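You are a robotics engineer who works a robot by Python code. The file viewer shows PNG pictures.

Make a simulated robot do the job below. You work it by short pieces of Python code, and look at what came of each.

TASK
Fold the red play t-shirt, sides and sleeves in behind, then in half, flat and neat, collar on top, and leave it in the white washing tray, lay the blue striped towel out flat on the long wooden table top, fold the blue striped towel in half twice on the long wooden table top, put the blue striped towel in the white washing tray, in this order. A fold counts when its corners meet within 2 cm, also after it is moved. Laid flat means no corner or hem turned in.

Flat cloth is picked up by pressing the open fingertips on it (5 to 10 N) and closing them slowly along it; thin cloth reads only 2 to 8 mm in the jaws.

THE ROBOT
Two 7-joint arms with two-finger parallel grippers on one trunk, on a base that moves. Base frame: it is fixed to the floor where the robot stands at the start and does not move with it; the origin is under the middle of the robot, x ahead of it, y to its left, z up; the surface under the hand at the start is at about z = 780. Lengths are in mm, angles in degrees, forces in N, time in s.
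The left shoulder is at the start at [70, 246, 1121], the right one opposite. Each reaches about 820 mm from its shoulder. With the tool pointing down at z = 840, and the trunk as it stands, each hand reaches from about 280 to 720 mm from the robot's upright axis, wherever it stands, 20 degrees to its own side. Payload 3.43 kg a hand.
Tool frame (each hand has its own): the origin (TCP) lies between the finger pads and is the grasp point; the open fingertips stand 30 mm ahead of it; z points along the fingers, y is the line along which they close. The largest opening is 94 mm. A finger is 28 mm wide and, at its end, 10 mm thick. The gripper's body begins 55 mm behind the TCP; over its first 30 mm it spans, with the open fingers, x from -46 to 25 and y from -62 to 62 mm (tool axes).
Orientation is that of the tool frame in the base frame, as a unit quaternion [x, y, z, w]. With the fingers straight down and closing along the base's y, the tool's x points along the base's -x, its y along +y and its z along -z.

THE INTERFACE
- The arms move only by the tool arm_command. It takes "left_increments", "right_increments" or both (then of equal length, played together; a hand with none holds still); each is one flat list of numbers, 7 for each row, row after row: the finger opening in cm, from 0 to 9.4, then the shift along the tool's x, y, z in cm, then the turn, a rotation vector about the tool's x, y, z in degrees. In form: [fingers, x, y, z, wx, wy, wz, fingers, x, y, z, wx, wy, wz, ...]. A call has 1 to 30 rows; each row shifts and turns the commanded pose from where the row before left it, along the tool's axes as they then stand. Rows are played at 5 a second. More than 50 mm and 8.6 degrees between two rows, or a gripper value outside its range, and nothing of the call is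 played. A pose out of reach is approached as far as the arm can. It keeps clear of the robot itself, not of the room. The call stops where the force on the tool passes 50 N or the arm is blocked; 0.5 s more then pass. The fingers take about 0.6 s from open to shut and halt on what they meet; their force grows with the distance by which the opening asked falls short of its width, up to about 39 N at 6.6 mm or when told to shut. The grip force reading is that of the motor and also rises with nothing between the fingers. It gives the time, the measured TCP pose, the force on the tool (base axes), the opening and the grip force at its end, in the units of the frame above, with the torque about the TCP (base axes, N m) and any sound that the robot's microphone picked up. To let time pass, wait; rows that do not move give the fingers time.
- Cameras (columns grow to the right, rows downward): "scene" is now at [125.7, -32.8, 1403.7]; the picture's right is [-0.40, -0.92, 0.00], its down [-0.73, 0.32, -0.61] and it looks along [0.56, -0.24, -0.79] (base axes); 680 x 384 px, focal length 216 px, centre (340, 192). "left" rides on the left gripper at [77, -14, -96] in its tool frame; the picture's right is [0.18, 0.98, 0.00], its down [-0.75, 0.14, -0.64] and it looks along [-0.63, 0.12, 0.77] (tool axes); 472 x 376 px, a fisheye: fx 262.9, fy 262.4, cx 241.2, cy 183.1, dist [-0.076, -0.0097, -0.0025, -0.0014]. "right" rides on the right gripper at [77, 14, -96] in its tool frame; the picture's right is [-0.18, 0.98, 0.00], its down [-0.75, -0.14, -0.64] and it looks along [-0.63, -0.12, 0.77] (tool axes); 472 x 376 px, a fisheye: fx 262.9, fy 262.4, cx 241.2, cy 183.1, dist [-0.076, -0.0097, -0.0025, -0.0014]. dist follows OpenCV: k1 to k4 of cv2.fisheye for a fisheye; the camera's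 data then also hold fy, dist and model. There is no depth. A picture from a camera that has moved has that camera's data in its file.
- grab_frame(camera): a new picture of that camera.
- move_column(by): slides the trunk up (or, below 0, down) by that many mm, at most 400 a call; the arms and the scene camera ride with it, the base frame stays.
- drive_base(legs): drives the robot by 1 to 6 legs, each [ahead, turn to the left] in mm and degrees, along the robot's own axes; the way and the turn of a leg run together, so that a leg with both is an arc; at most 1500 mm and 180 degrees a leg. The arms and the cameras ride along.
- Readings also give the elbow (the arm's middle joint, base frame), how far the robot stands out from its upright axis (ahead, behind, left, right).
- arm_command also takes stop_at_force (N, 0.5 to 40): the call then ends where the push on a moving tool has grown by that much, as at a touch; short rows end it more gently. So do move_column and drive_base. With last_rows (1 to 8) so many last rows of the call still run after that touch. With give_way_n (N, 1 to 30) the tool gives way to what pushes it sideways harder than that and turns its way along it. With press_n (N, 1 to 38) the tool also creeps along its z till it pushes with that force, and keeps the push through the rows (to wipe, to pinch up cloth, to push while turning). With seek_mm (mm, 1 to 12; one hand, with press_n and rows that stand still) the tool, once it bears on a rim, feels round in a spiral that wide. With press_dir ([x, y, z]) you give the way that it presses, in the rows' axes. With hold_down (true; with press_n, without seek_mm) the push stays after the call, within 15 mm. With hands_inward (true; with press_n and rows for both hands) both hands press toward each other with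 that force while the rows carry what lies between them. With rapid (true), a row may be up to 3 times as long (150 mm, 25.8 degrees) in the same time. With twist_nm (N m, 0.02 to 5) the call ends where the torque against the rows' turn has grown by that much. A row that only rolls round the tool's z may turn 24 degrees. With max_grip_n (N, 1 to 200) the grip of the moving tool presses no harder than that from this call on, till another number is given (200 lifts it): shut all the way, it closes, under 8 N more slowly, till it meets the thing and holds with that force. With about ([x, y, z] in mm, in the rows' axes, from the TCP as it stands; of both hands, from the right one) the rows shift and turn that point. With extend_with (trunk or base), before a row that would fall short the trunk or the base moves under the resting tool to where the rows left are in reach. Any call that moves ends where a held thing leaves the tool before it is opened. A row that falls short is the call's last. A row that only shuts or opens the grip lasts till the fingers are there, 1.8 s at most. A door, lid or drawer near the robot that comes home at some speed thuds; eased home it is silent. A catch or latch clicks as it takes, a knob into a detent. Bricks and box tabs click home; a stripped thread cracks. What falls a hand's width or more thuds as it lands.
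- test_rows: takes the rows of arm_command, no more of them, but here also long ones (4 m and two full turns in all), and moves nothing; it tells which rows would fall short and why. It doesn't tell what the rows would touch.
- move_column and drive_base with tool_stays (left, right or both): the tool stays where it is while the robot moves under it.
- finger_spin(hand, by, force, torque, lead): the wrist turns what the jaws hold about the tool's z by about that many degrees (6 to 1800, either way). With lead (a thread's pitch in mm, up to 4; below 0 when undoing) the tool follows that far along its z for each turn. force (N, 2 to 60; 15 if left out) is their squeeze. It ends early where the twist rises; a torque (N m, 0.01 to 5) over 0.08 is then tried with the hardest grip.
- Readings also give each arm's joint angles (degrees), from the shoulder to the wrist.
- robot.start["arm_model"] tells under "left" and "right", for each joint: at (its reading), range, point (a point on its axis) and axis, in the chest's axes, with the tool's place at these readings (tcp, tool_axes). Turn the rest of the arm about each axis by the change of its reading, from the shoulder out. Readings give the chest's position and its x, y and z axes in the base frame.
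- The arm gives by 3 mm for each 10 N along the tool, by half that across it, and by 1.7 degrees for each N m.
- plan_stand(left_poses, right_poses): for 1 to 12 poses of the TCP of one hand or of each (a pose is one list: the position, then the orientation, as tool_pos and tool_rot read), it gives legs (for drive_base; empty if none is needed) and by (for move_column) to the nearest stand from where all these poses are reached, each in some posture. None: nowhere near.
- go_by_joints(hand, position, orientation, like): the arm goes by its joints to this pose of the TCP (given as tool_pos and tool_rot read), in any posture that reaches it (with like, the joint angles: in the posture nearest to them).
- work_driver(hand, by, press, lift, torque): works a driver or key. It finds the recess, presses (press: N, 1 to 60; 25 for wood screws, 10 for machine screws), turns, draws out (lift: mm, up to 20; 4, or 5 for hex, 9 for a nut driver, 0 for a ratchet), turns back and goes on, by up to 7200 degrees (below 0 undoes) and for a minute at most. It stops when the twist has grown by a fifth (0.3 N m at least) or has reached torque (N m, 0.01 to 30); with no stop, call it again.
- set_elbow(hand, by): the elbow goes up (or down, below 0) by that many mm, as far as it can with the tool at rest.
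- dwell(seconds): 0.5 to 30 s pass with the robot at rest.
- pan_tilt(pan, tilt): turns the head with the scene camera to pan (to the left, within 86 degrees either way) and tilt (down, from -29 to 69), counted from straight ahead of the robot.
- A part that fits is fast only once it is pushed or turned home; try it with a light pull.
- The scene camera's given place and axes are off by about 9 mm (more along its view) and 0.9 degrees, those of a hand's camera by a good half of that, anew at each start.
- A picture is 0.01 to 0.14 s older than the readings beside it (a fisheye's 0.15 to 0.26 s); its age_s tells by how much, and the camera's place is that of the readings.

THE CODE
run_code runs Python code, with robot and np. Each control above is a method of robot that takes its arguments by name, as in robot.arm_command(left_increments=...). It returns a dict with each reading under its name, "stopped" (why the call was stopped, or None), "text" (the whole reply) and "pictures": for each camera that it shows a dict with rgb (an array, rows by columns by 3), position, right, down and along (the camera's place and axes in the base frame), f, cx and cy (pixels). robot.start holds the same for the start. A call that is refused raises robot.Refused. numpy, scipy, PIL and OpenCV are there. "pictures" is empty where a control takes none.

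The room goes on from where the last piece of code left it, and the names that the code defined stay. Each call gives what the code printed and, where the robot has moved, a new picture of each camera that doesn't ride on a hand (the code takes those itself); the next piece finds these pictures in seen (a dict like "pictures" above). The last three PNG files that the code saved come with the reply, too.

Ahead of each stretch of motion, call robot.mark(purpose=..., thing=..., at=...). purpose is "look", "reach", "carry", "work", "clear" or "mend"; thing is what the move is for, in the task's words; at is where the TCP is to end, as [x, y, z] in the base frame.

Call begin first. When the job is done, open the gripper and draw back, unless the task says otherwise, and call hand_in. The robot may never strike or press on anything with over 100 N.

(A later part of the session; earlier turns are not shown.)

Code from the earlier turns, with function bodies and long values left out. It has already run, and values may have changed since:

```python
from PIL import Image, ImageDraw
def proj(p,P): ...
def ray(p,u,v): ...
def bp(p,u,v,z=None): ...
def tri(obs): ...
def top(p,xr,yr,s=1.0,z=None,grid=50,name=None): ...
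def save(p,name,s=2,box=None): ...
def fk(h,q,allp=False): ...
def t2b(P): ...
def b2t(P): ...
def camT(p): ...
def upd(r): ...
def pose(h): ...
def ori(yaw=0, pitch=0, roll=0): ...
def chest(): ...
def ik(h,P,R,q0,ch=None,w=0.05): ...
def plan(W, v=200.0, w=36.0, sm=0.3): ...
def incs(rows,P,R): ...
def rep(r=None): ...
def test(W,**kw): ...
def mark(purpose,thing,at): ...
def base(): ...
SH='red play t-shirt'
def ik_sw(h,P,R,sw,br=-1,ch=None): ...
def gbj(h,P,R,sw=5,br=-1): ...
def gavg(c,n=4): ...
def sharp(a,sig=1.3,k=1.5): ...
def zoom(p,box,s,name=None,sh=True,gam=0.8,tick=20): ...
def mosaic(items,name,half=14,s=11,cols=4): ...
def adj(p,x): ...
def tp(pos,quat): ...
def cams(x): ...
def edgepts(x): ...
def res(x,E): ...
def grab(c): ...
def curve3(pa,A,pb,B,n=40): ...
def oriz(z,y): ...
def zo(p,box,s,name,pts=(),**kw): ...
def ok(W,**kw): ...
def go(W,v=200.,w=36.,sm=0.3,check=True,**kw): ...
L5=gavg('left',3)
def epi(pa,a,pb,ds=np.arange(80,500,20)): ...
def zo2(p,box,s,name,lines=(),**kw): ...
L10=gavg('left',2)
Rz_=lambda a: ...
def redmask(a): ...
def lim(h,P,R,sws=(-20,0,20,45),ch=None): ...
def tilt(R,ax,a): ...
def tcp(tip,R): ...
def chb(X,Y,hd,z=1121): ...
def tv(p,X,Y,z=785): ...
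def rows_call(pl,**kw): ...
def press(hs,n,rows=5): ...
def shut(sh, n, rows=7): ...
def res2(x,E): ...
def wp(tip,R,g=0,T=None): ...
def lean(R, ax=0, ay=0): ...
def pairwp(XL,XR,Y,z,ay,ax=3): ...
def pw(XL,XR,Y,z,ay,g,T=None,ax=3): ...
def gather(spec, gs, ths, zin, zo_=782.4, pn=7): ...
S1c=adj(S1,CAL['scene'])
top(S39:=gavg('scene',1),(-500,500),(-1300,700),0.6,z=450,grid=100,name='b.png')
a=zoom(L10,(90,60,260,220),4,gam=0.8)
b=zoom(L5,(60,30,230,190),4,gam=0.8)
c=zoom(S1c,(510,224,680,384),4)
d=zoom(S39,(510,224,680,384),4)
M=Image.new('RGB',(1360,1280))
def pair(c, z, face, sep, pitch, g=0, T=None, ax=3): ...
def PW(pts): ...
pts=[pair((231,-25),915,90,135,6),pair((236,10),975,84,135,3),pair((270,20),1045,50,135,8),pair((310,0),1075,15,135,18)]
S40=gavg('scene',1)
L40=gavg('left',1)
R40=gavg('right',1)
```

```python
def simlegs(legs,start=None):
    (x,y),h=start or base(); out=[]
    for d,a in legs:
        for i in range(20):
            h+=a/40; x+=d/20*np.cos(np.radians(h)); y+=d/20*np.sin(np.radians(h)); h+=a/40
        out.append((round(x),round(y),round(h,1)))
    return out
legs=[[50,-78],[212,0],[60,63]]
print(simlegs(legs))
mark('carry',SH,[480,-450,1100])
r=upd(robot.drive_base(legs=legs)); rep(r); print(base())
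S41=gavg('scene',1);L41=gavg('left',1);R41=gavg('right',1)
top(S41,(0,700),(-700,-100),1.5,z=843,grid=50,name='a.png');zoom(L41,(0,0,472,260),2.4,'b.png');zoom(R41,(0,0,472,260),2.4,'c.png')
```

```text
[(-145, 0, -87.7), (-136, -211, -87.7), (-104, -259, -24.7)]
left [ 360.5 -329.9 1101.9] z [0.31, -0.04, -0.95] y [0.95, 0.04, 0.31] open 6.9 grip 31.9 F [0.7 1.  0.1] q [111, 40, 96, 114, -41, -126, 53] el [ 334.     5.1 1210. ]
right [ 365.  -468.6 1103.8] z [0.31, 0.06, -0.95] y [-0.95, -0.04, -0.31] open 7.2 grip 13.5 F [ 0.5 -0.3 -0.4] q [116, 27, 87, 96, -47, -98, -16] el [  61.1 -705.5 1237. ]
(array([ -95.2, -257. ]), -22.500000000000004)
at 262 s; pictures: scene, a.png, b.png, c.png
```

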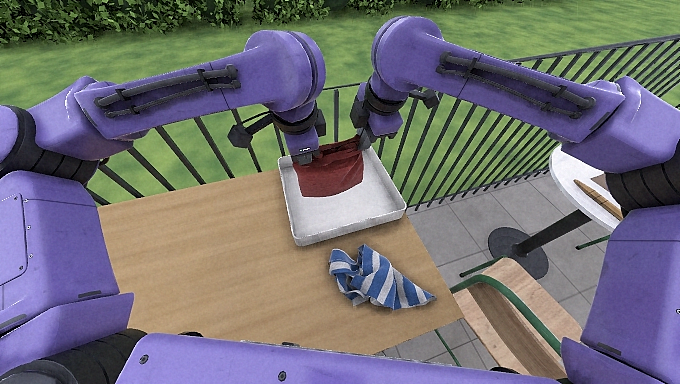

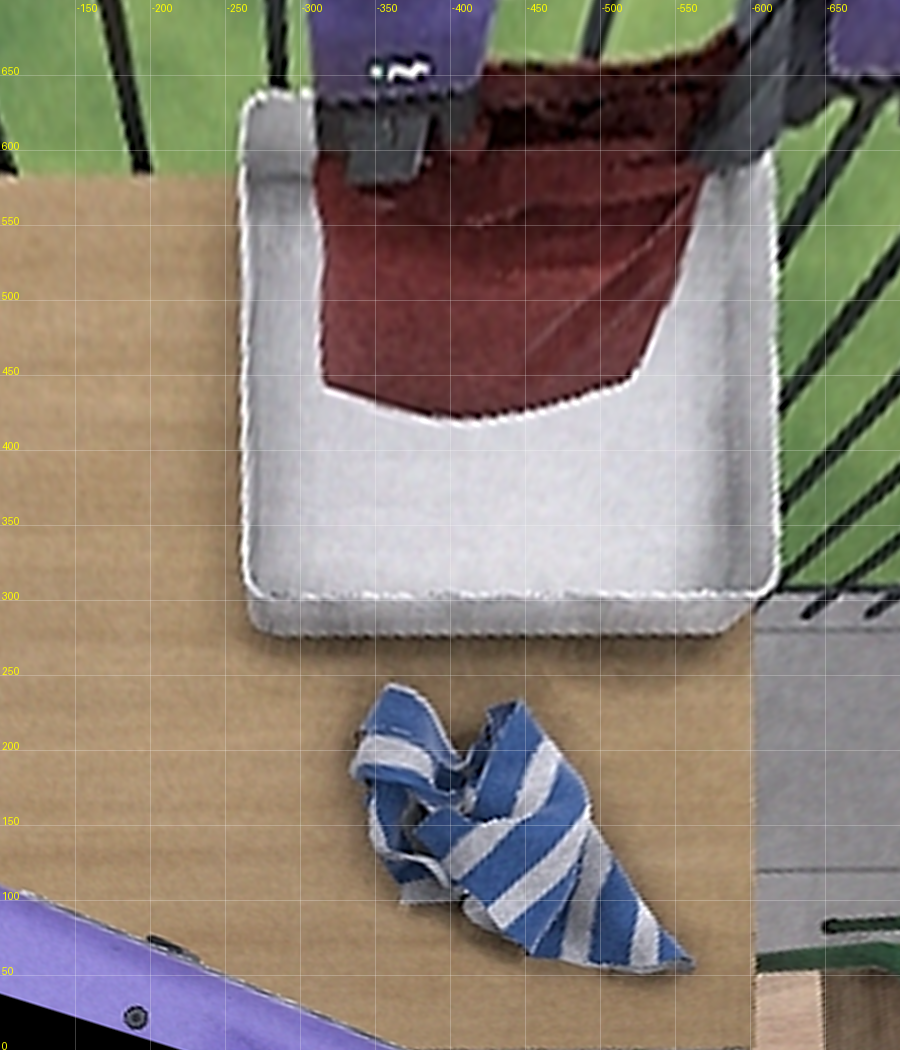

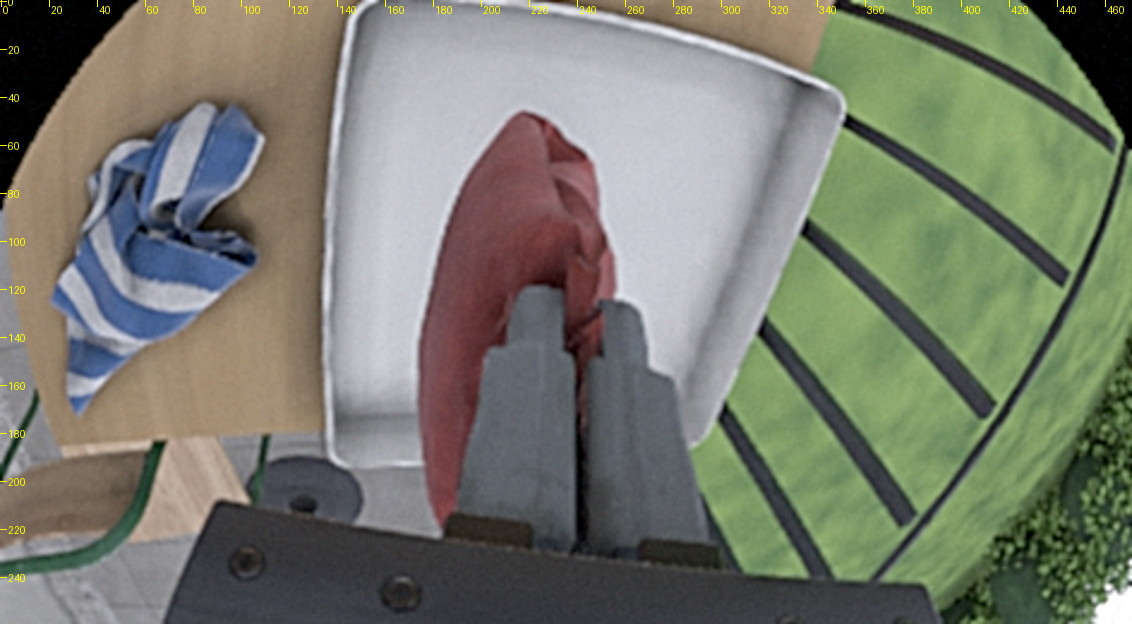

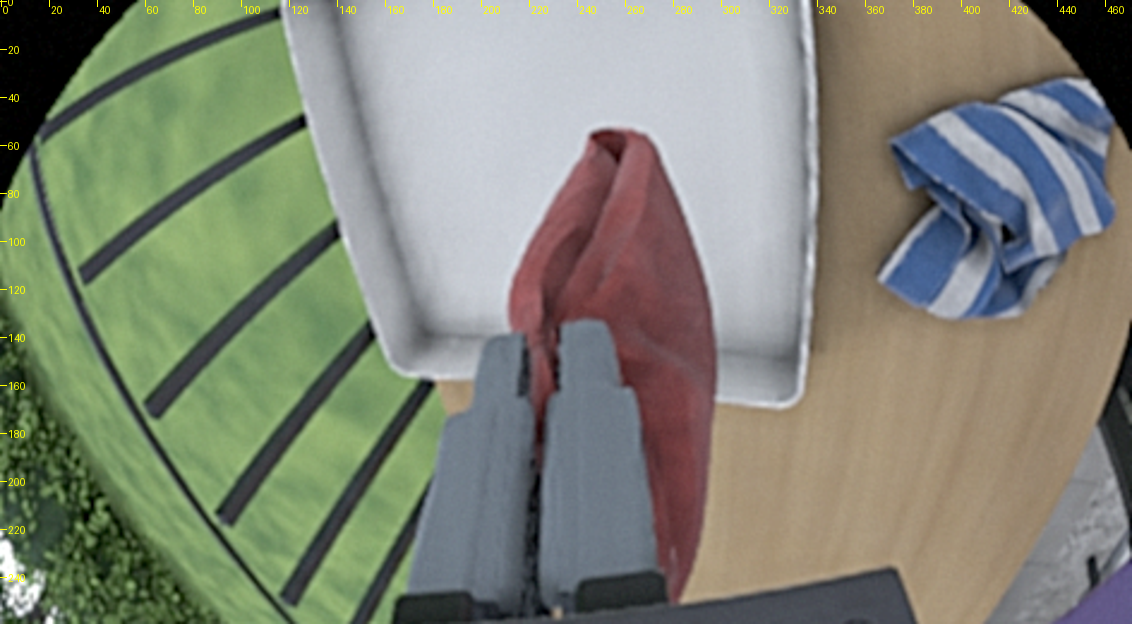

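```python
print(tri([(S41,301,194),(L41,218,46)]),tri([(S41,362,179),(R41,248,55)]))
pts=[pair((490,-480),1050,1,135,28),pair((572,-508),1005,0,135,35),pair((572,-508),958,0,135,35)]
mark('carry',SH,[425,-440,830])
go(PW(pts),v=[140,140,80],w=30)
S42=gavg('scene',1);L42=gavg('left',1);R42=gavg('right',1)
zoom(S42,(270,100,430,250),6,'a.png');zoom(L42,(60,0,420,260),2.8,'b.png');zoom(R42,(60,0,420,260),2.8,'c.png')
```

```text
(array([ 388.6, -312.3,  924.6]), [0.035469856179811445, 0.03546985617998493]) (array([ 396.5, -488.7,  926.4]), [6.90094613820485, 6.900946138204702])
left [ 554.4 -439.2  982.4] z [0.57, -0.05, -0.82] y [0.82, 0.0, 0.57] open 6.9 grip 31.8 F [ 1.1  1.5 -0.1] q [88, 19, 96, 75, -95, -102, 20] el [ 351.2 -108.  1113. ]
right [ 554.  -577.1  982.4] z [0.58, 0.05, -0.82] y [-0.82, 0.0, -0.58] open 7.2 grip 12.7 F [ 0.8 -1.   0.1] q [93, 16, 87, 58, -79, -66, -50] el [ 119.4 -671.2 1134. ]
at 266 s; pictures: scene, a.png, b.png, c.png
```

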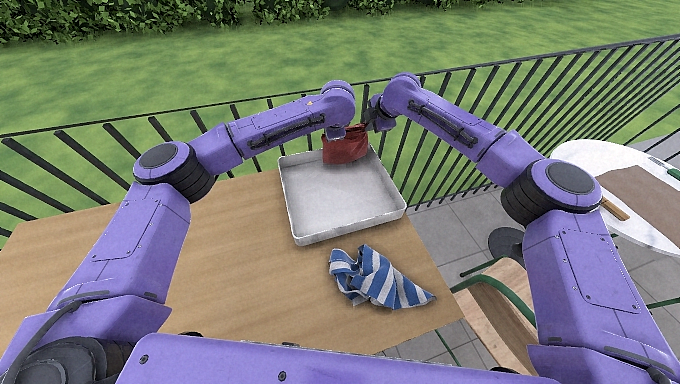

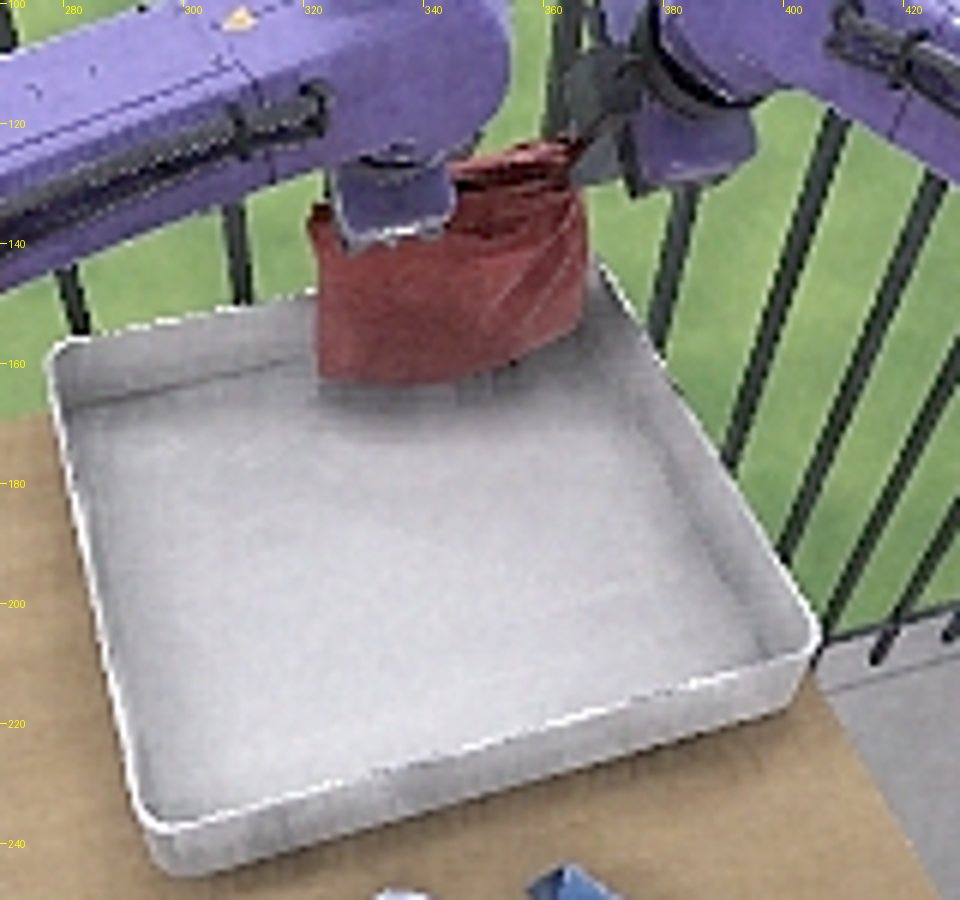

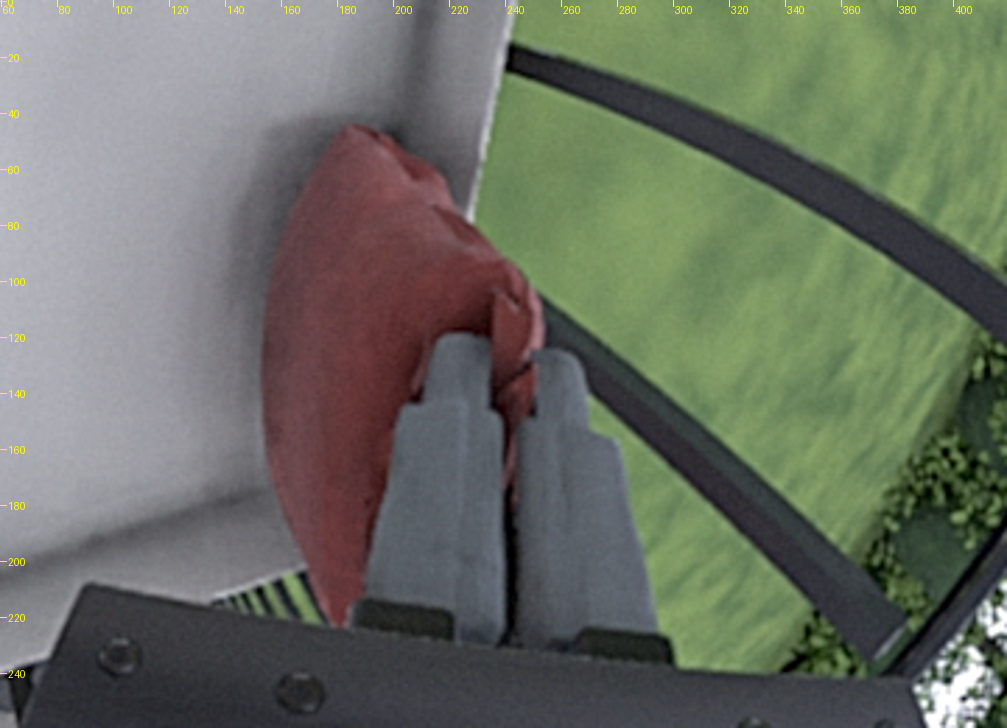

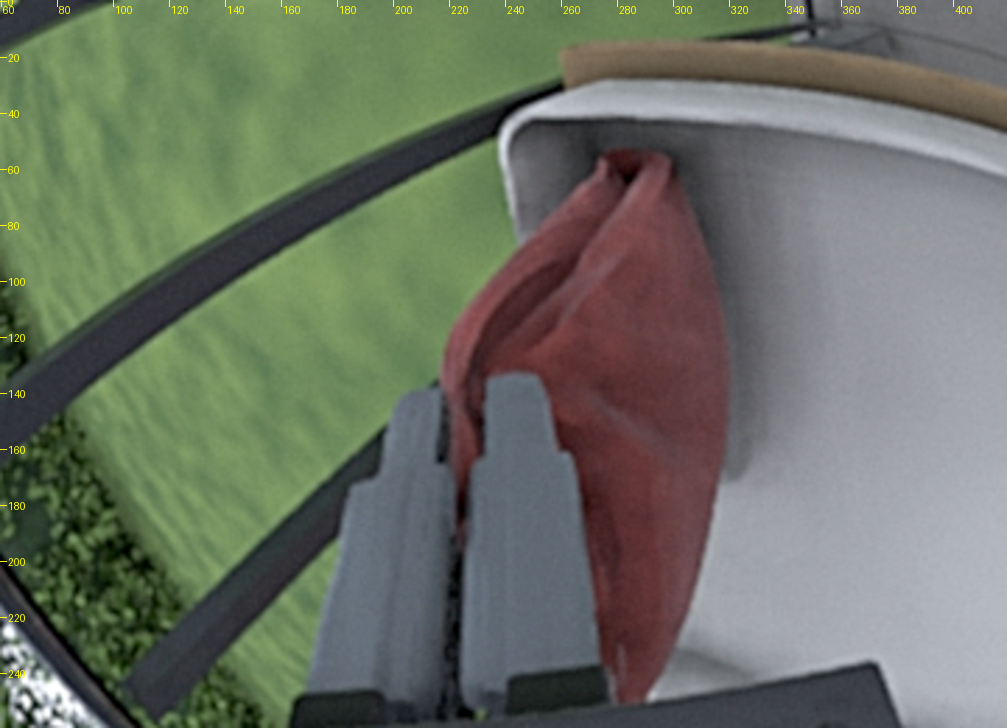

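```python
pts=[pair((560,-508),935,0,135,36),pair((522,-508),912,0,136,37),pair((475,-508),865,0,137,35),pair((445,-508),822,0,138,31),pair((430,-508),802,0,138,28)]
go(PW(pts),v=[70,90,90,80,50],w=30)
S43=gavg('scene',1);L43=gavg('left',1);R43=gavg('right',1)
zoom(S43,(270,120,430,250),6,'a.png');zoom(L43,(60,0,420,260),2.8,'b.png');zoom(R43,(60,0,420,260),2.8,'c.png')
```

```text
left [ 415.5 -437.   828.6] z [0.47, -0.05, -0.88] y [0.88, -0.01, 0.47] open 6.9 grip 32.2 F [1.5 0.3 1.7] q [76, 20, 86, 95, -101, -101, 42] el [ 344.1  -95.6 1047. ]
right [ 415.1 -578.3  829.1] z [0.47, 0.05, -0.88] y [-0.88, 0.0, -0.47] open 7.2 grip 13.8 F [ 0.9 -0.6  0.9] q [86, 37, 76, 93, -96, -58, -32] el [  46.3 -748.  1094. ]
at 270 s; pictures: scene, a.png, b.png, c.png
```

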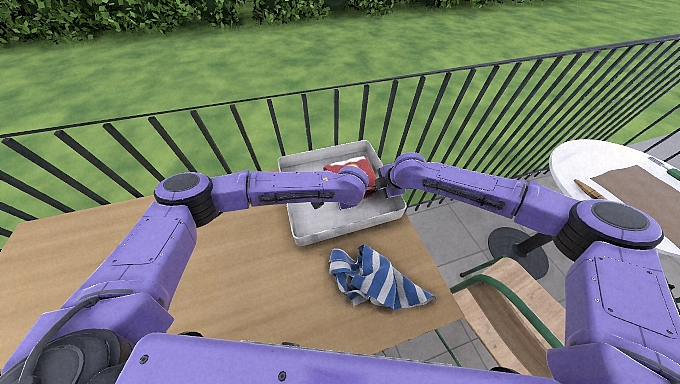

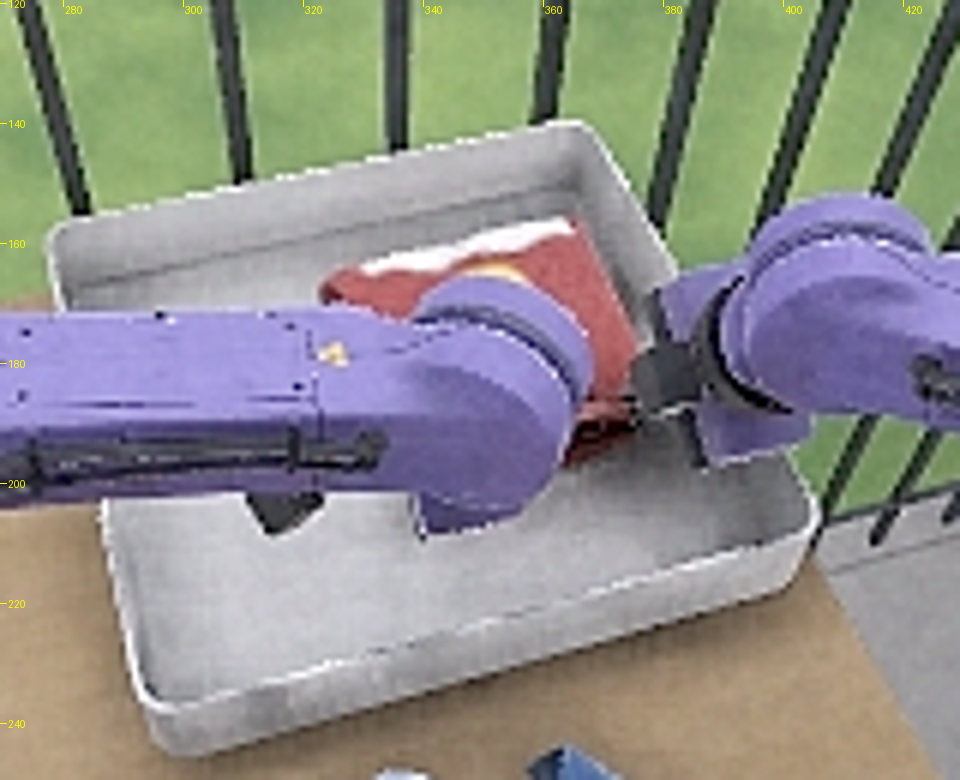

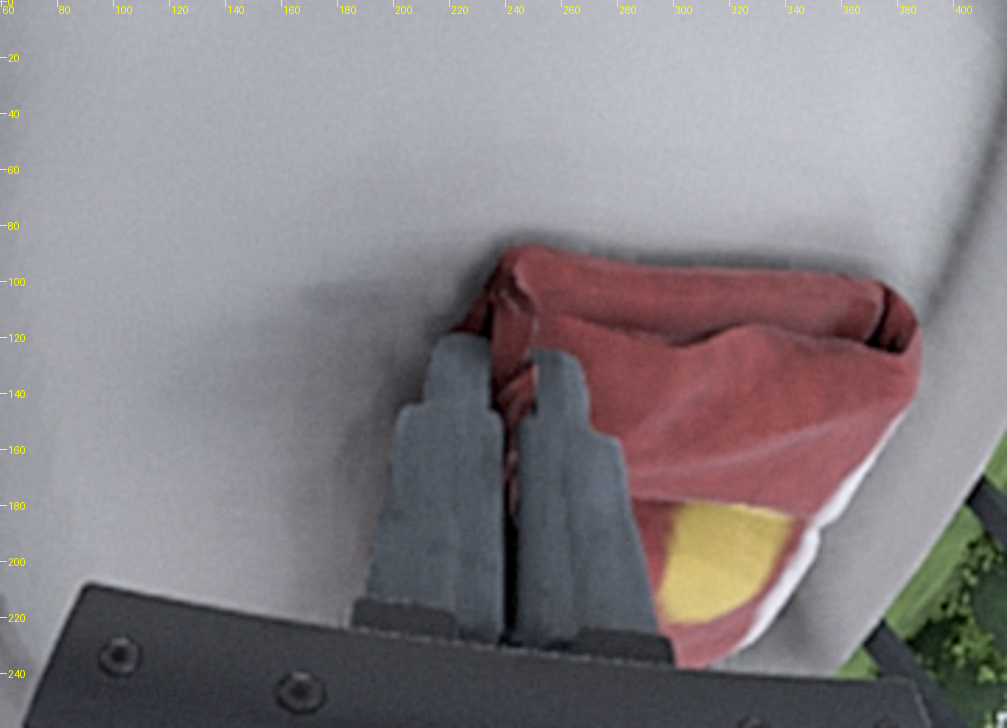

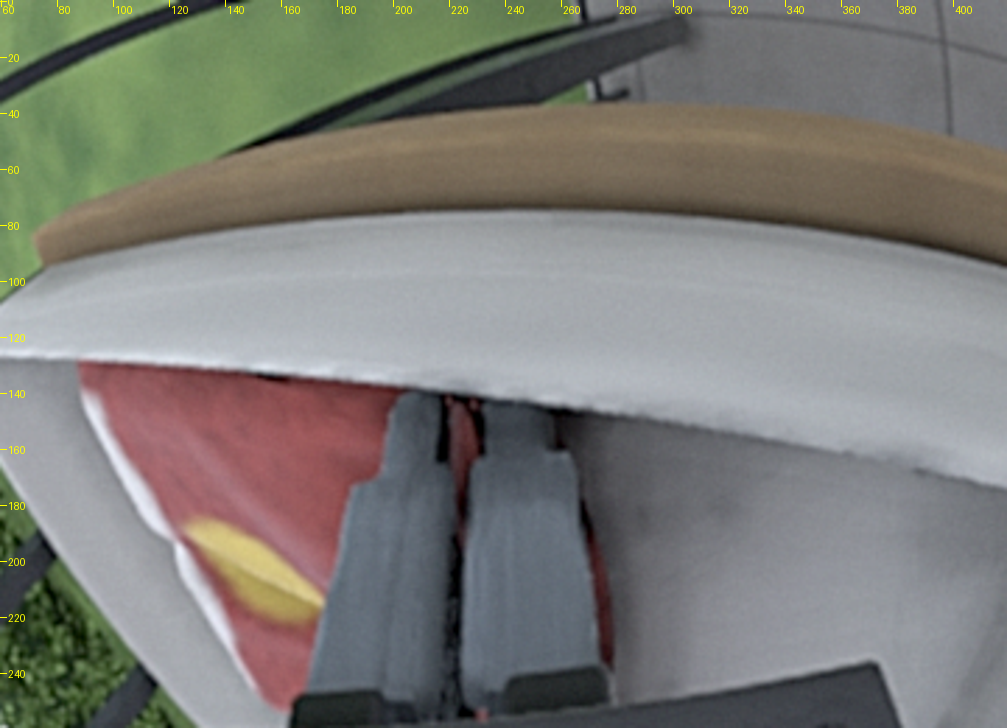

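```python
pts=[pair((425,-508),802,0,138,20,16,0.5),pair((416,-508),801,0,138,10,28,0.4),pair((374,-508),799,0,138,6,28),pair((366,-508),825,0,138,4,28),pair((380,-500),905,0,170,4,60)]
mark('clear',SH,[380,-415,935])
go(PW(pts),v=[50,50,60,70,120],w=30)
S44=gavg('scene',2);L44=gavg('left',2);R44=gavg('right',2)
top(S44,(340,640),(-640,-380),3,z=798,grid=25,name='a.png');top(L44,(340,640),(-640,-380),3,z=798,grid=25,name='b.png');top(R44,(340,640),(-640,-380),3,z=798,grid=25,name='c.png')
```

```text
left [ 378.9 -413.1  934.8] z [0.06, -0.05, -1.0] y [1.0, 0.0, 0.06] open 60.0 grip 0.0 F [-0.2  0.2  0. ] q [85, 27, 96, 97, -61, -111, 39] el [ 354.2  -68.2 1100.9]
right [ 378.3 -586.9  935.6] z [0.07, 0.05, -1.0] y [-1.0, -0.0, -0.07] open 60.3 grip 0.0 F [ 0.3 -0.5 -0.2] q [100, 33, 77, 86, -52, -94, -33] el [  60.1 -735.2 1158. ]
at 273 s; pictures: scene, a.png, b.png, c.png
```

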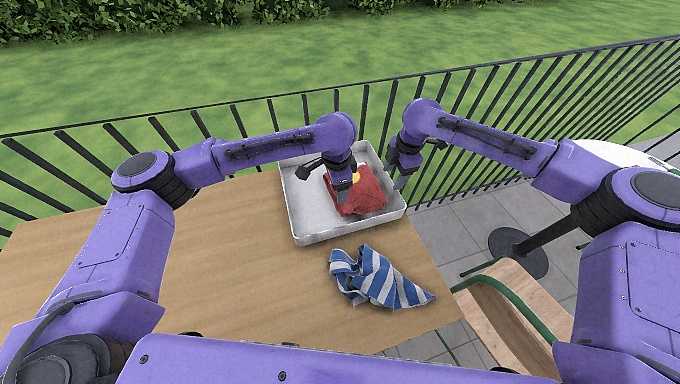

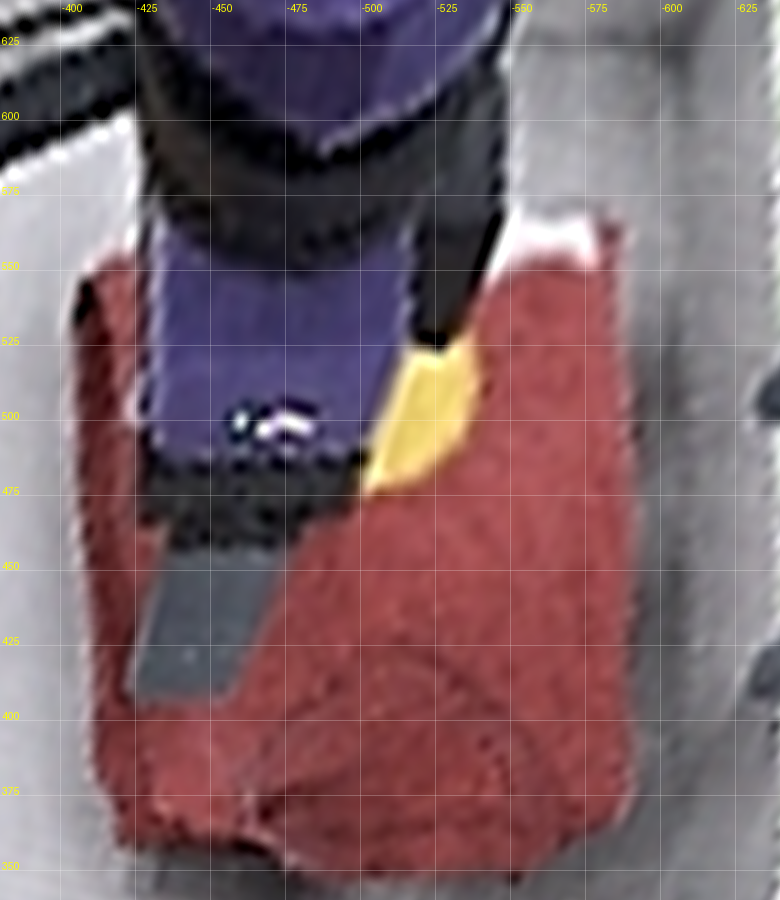

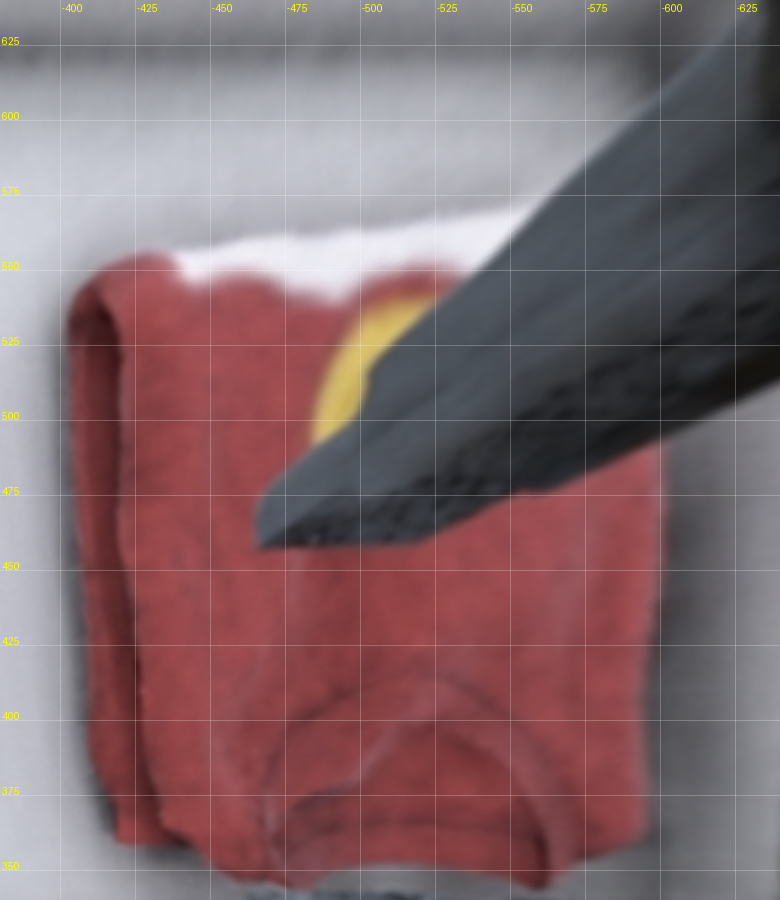

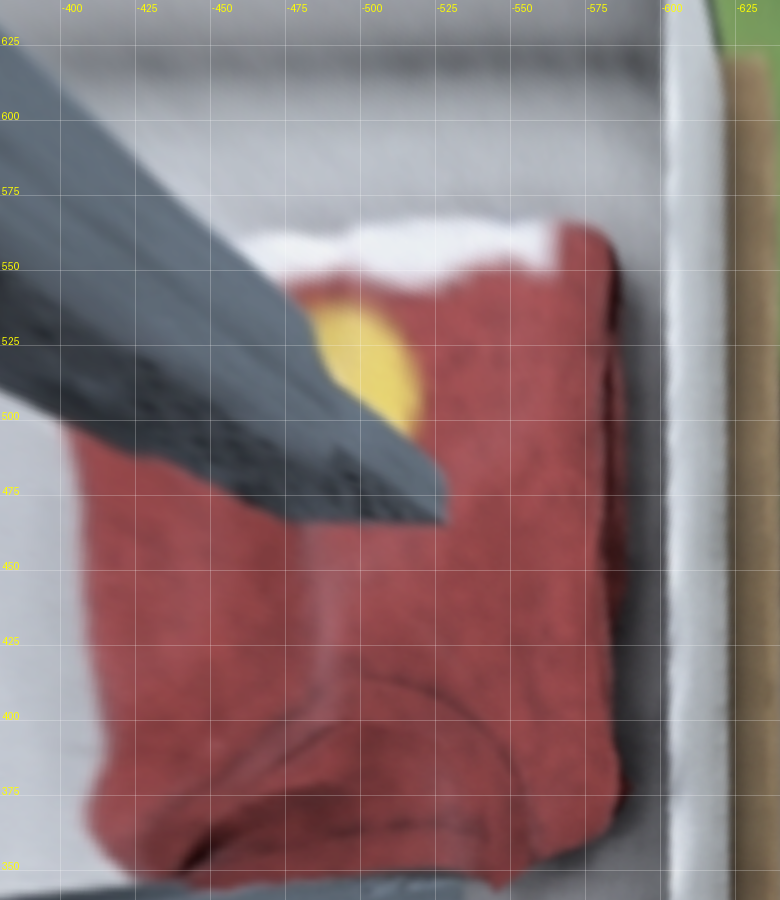

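```python
s=gavg('scene',4); l=gavg('left',3); r=gavg('right',3)
zoom(s,(0,0,680,384),2,'s.png'); zoom(l,(0,0,472,376),2,'l.png'); zoom(r,(0,0,472,376),2,'r.png')
print(base(), pose('left'), pose('right'))
```

```text
(array([ -95.2, -257. ]), -22.599999999999998) (array([ 378.9, -413.1,  934.8]), array([[-0. ,  1. ,  0.1],
       [ 1. ,  0. , -0.1],
       [-0.1,  0.1, -1. ]])) (array([ 378.3, -586.9,  935.6]), array([[ 0. , -1. ,  0.1],
       [-1. , -0. ,  0.1],
       [-0.1, -0.1, -1. ]]))
at 273 s; pictures: s.png, l.png, r.png
```

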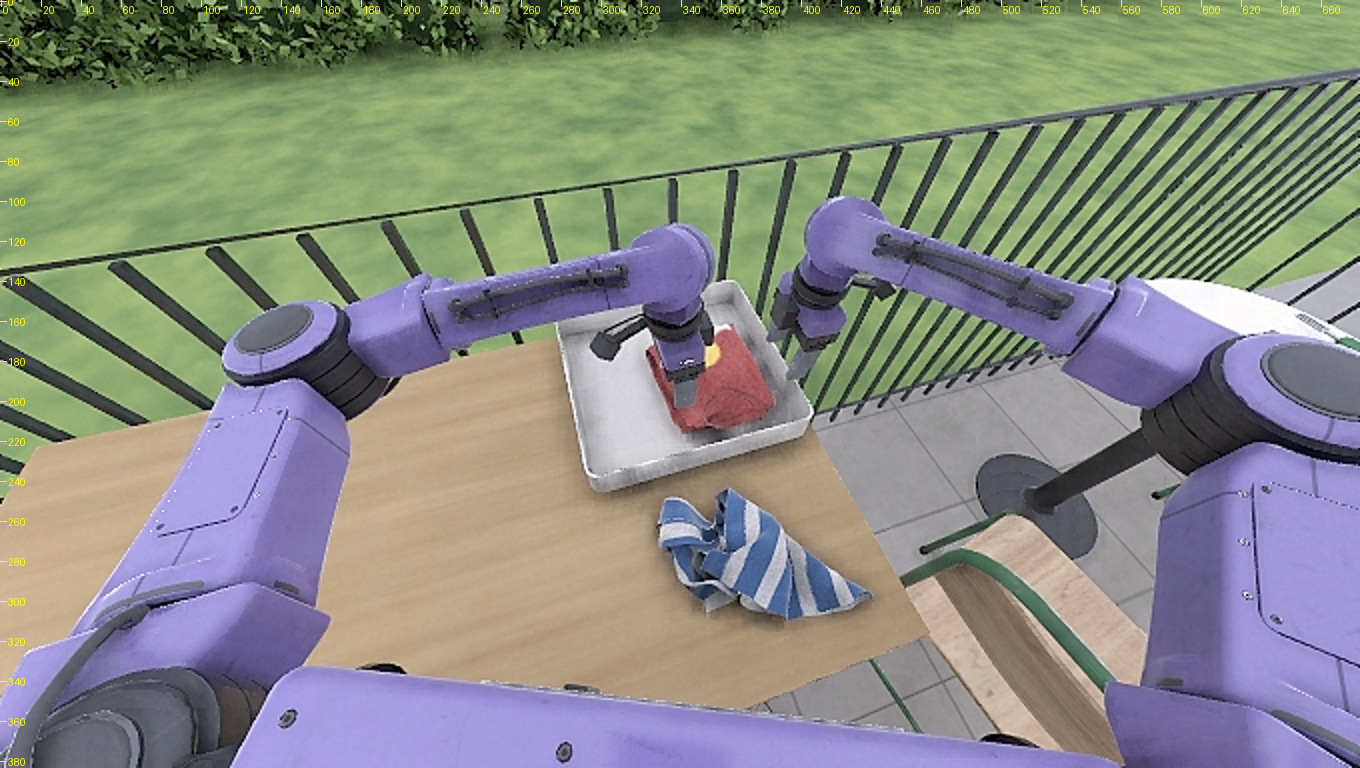

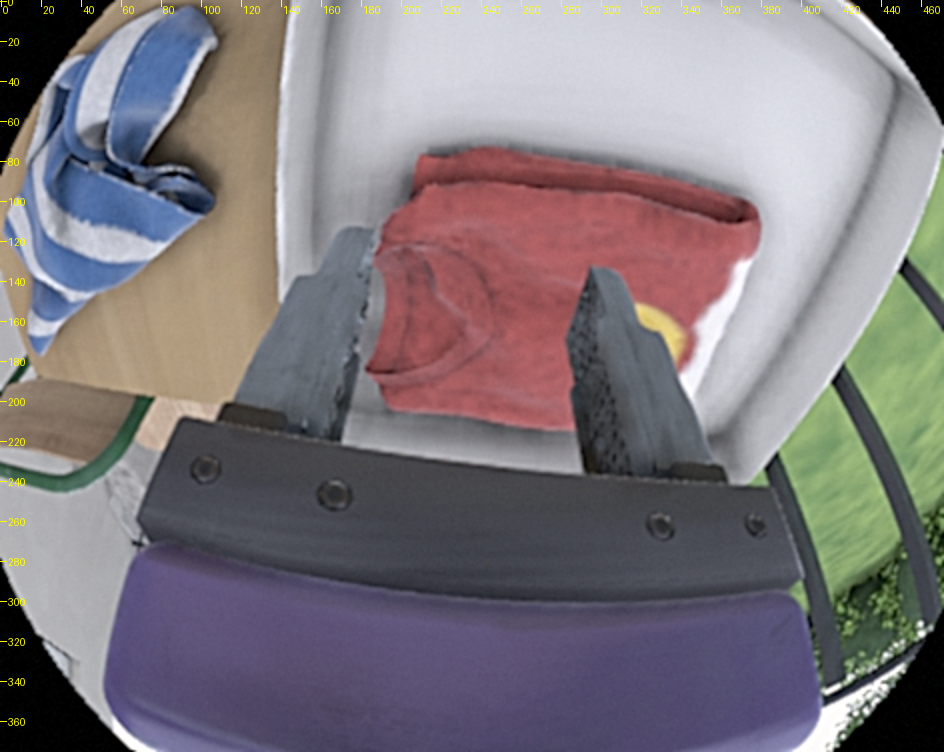

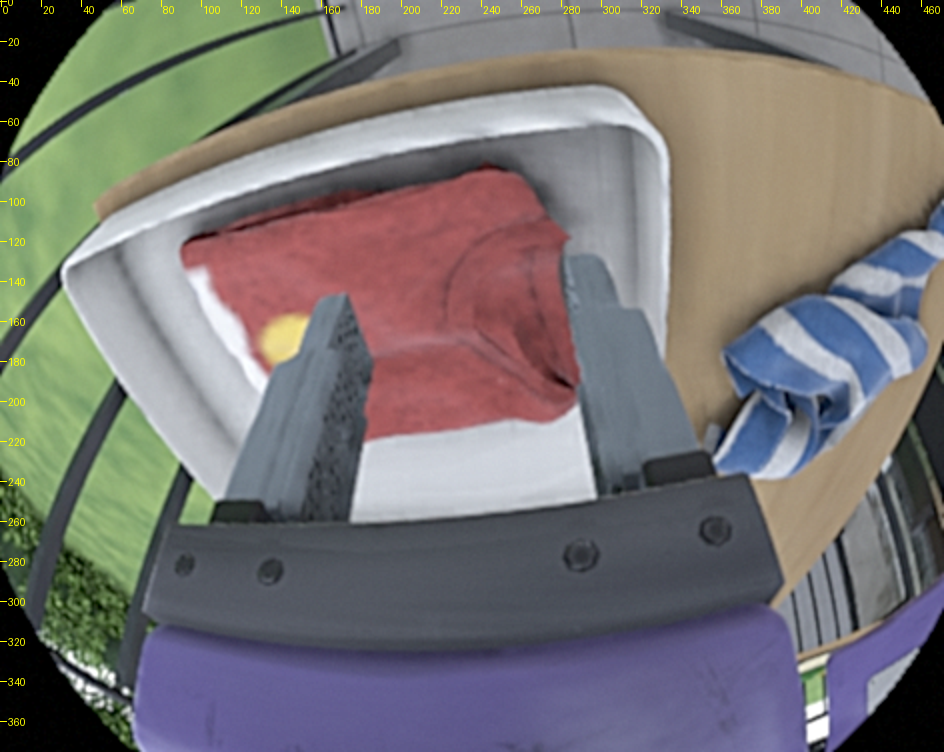

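```python
s=gavg('scene',8); l=gavg('left',6); r=gavg('right',6)
zoom(s,(305,150,405,230),10,'s.png',tick=10); zoom(l,(170,60,400,230),5,'l.png',tick=10); zoom(r,(80,70,310,230),5,'r.png',tick=10)
```

```text
at 273 s; pictures: s.png, l.png, r.png
```

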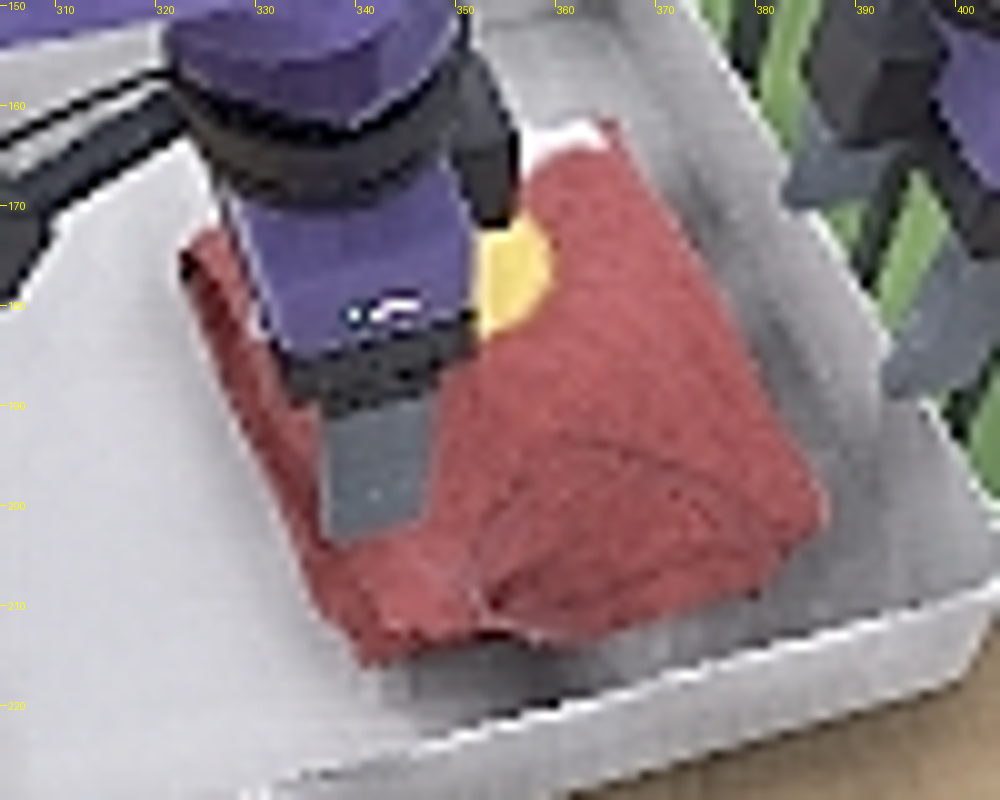

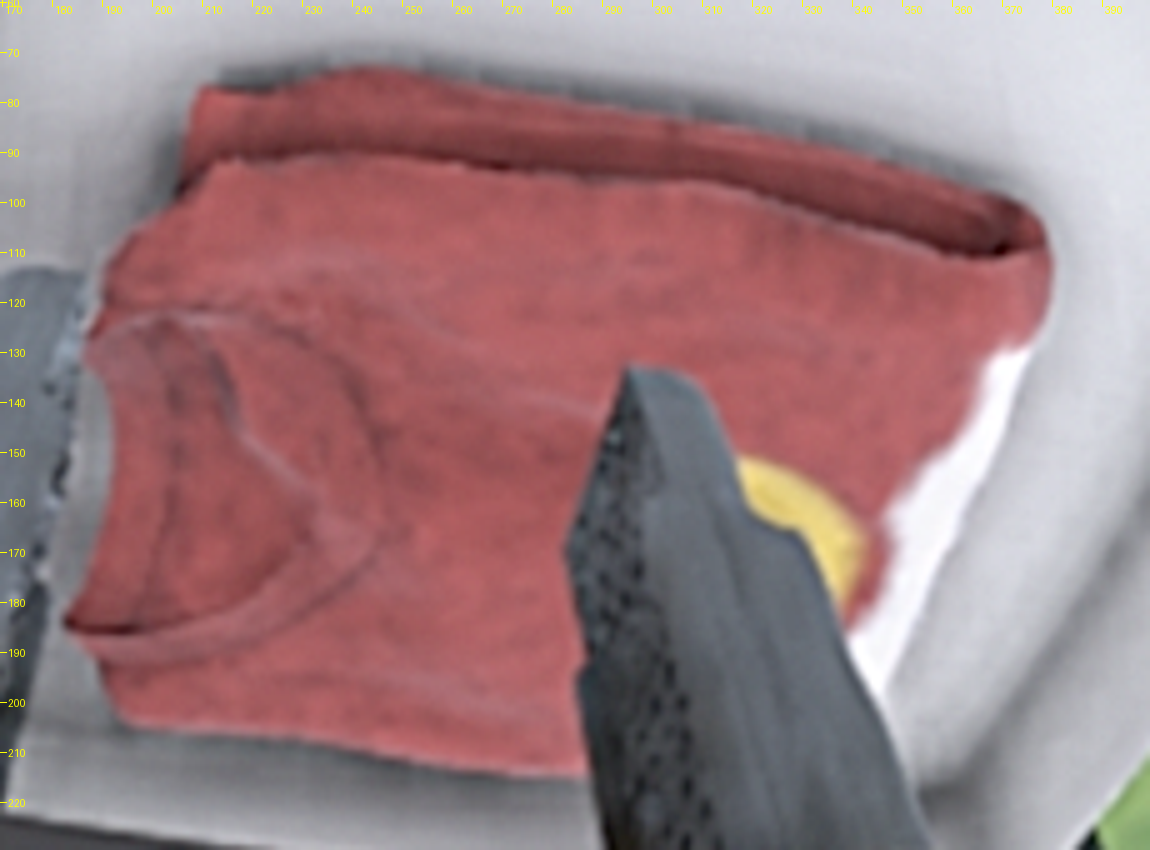

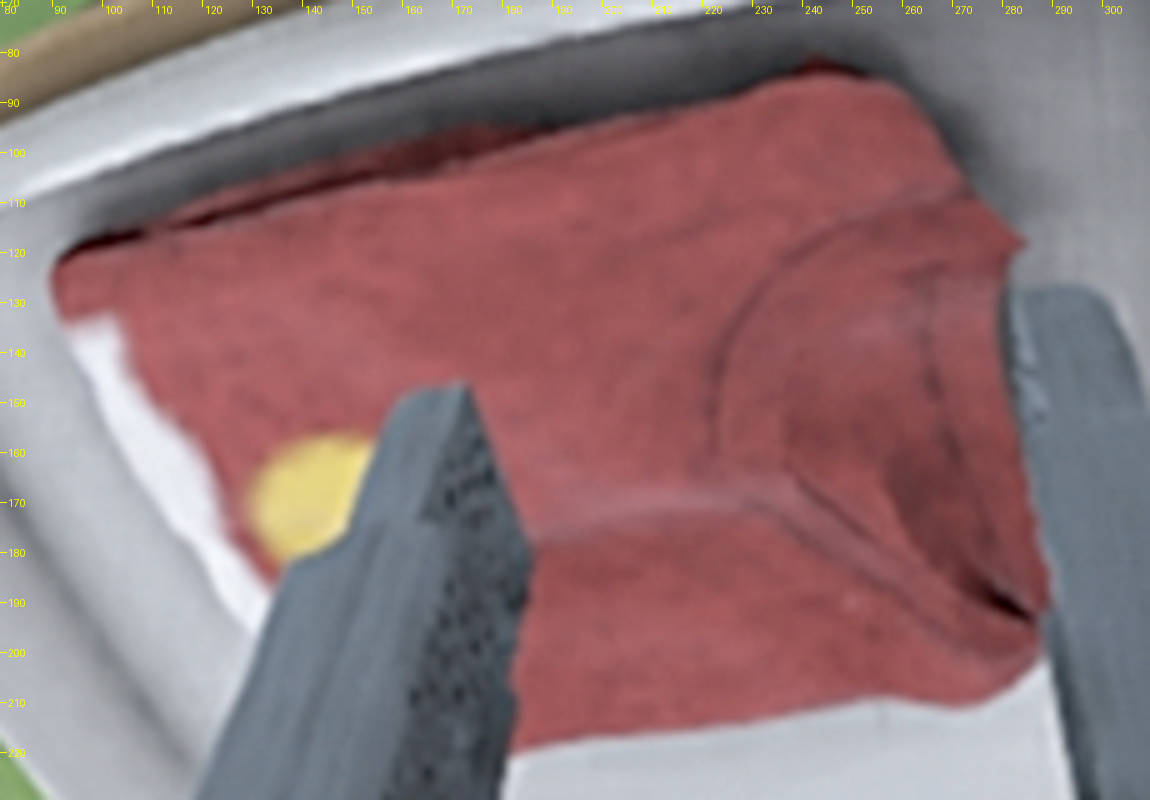

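```python
def T(*o):
    X,e=tri(list(o)); print(X.round(1),np.round(e,1)); return X
print('hem L'); T((s,341.3,215.6),(l,210,77))
print('top L'); T((s,342.6,212.3),(l,212.5,92))
print('collar L'); T((s,358.8,213.6),(l,186.5,130.5),(r,289,192))
print('collar R'); T((s,380,208.5),(l,183,183.5),(r,284,118))
print('top R'); T((s,386,201),(l,195,203),(r,260,88))
print('neck front');T((s,360,193),(l,245,166),(r,222,169))
print('fold L top');T((s,324,173.5),(l,379,108))
print(bp(l,210,77,786),bp(s,341.3,215.6,786))
for z in (790,795,800,805,810): print(z,bp(l,212.5,92,z).round(),bp(l,240,90,z).round(),bp(l,300,96,z).round(),bp(l,365,110,z).round())
for z in (785,790): print(z,bp(l,240,73,z).round(),bp(l,300,82,z).round(),bp(l,365,97,z).round())
for z in (795,800,805,810,815): print(z,bp(r,272,211,z).round(),bp(r,255,209,z).round(),bp(r,220,214,z).round(),bp(r,185,219,z).round())
top(l,(320,600),(-620,-380),3.5,z=798,grid=20,name='l.png');top(r,(320,600),(-620,-380),3.5,z=798,grid=20,name='r.png');top(s,(320,600),(-620,-380),3.5,z=798,grid=20,name='s.png')
```

```text
hem L
[ 360.2 -420.4  797.3] [1.3 1.3]
top L
[ 363.8 -427.3  811.6] [0.8 0.8]
collar L
[ 343.5 -468.9  820.4] [5.2 2.4 3.6]
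collar R
[ 344.6 -549.8  806.3] [0.7 0.8 0.8]
top R
[ 363.4 -582.1  806.4] [3.2 1.5 2.2]
neck front
[ 411.9 -504.3  818.4] [2.2 2.7 1. ]
fold L top
[ 562.5 -416.   781.4] [2.3 2.3]
[ 359.8 -423.2  786. ] [ 367.  -423.8  786. ]
790 [ 365. -438.  790.] [ 391. -431.  790.] [ 452. -425.  790.] [ 534. -421.  790.]
795 [ 365. -435.  795.] [ 390. -429.  795.] [ 450. -423.  795.] [ 531. -419.  795.]
800 [ 364. -433.  800.] [ 390. -427.  800.] [ 448. -421.  800.] [ 527. -417.  800.]
805 [ 364. -431.  805.] [ 389. -425.  805.] [ 446. -419.  805.] [ 523. -415.  805.]
810 [ 364. -429.  810.] [ 388. -423.  810.] [ 444. -417.  810.] [ 520. -413.  810.]
785 [ 388. -415.  785.] [ 449. -411.  785.] [ 531. -406.  785.]
790 [ 387. -413.  790.] [ 447. -410.  790.] [ 527. -405.  790.]
795 [ 369. -405.  795.] [ 391. -412.  795.] [ 440. -408.  795.] [ 494. -401.  795.]
800 [ 368. -411.  800.] [ 390. -418.  800.] [ 438. -413.  800.] [ 491. -407.  800.]
805 [ 368. -417.  805.] [ 389. -424.  805.] [ 436. -419.  805.] [ 488. -413.  805.]
810 [ 368. -423.  810.] [ 388. -429.  810.] [ 434. -425.  810.] [ 485. -419.  810.]
815 [ 367. -429.  815.] [ 388. -435.  815.] [ 432. -431.  815.] [ 482. -425.  815.]
at 273 s; pictures: l.png, r.png, s.png
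```

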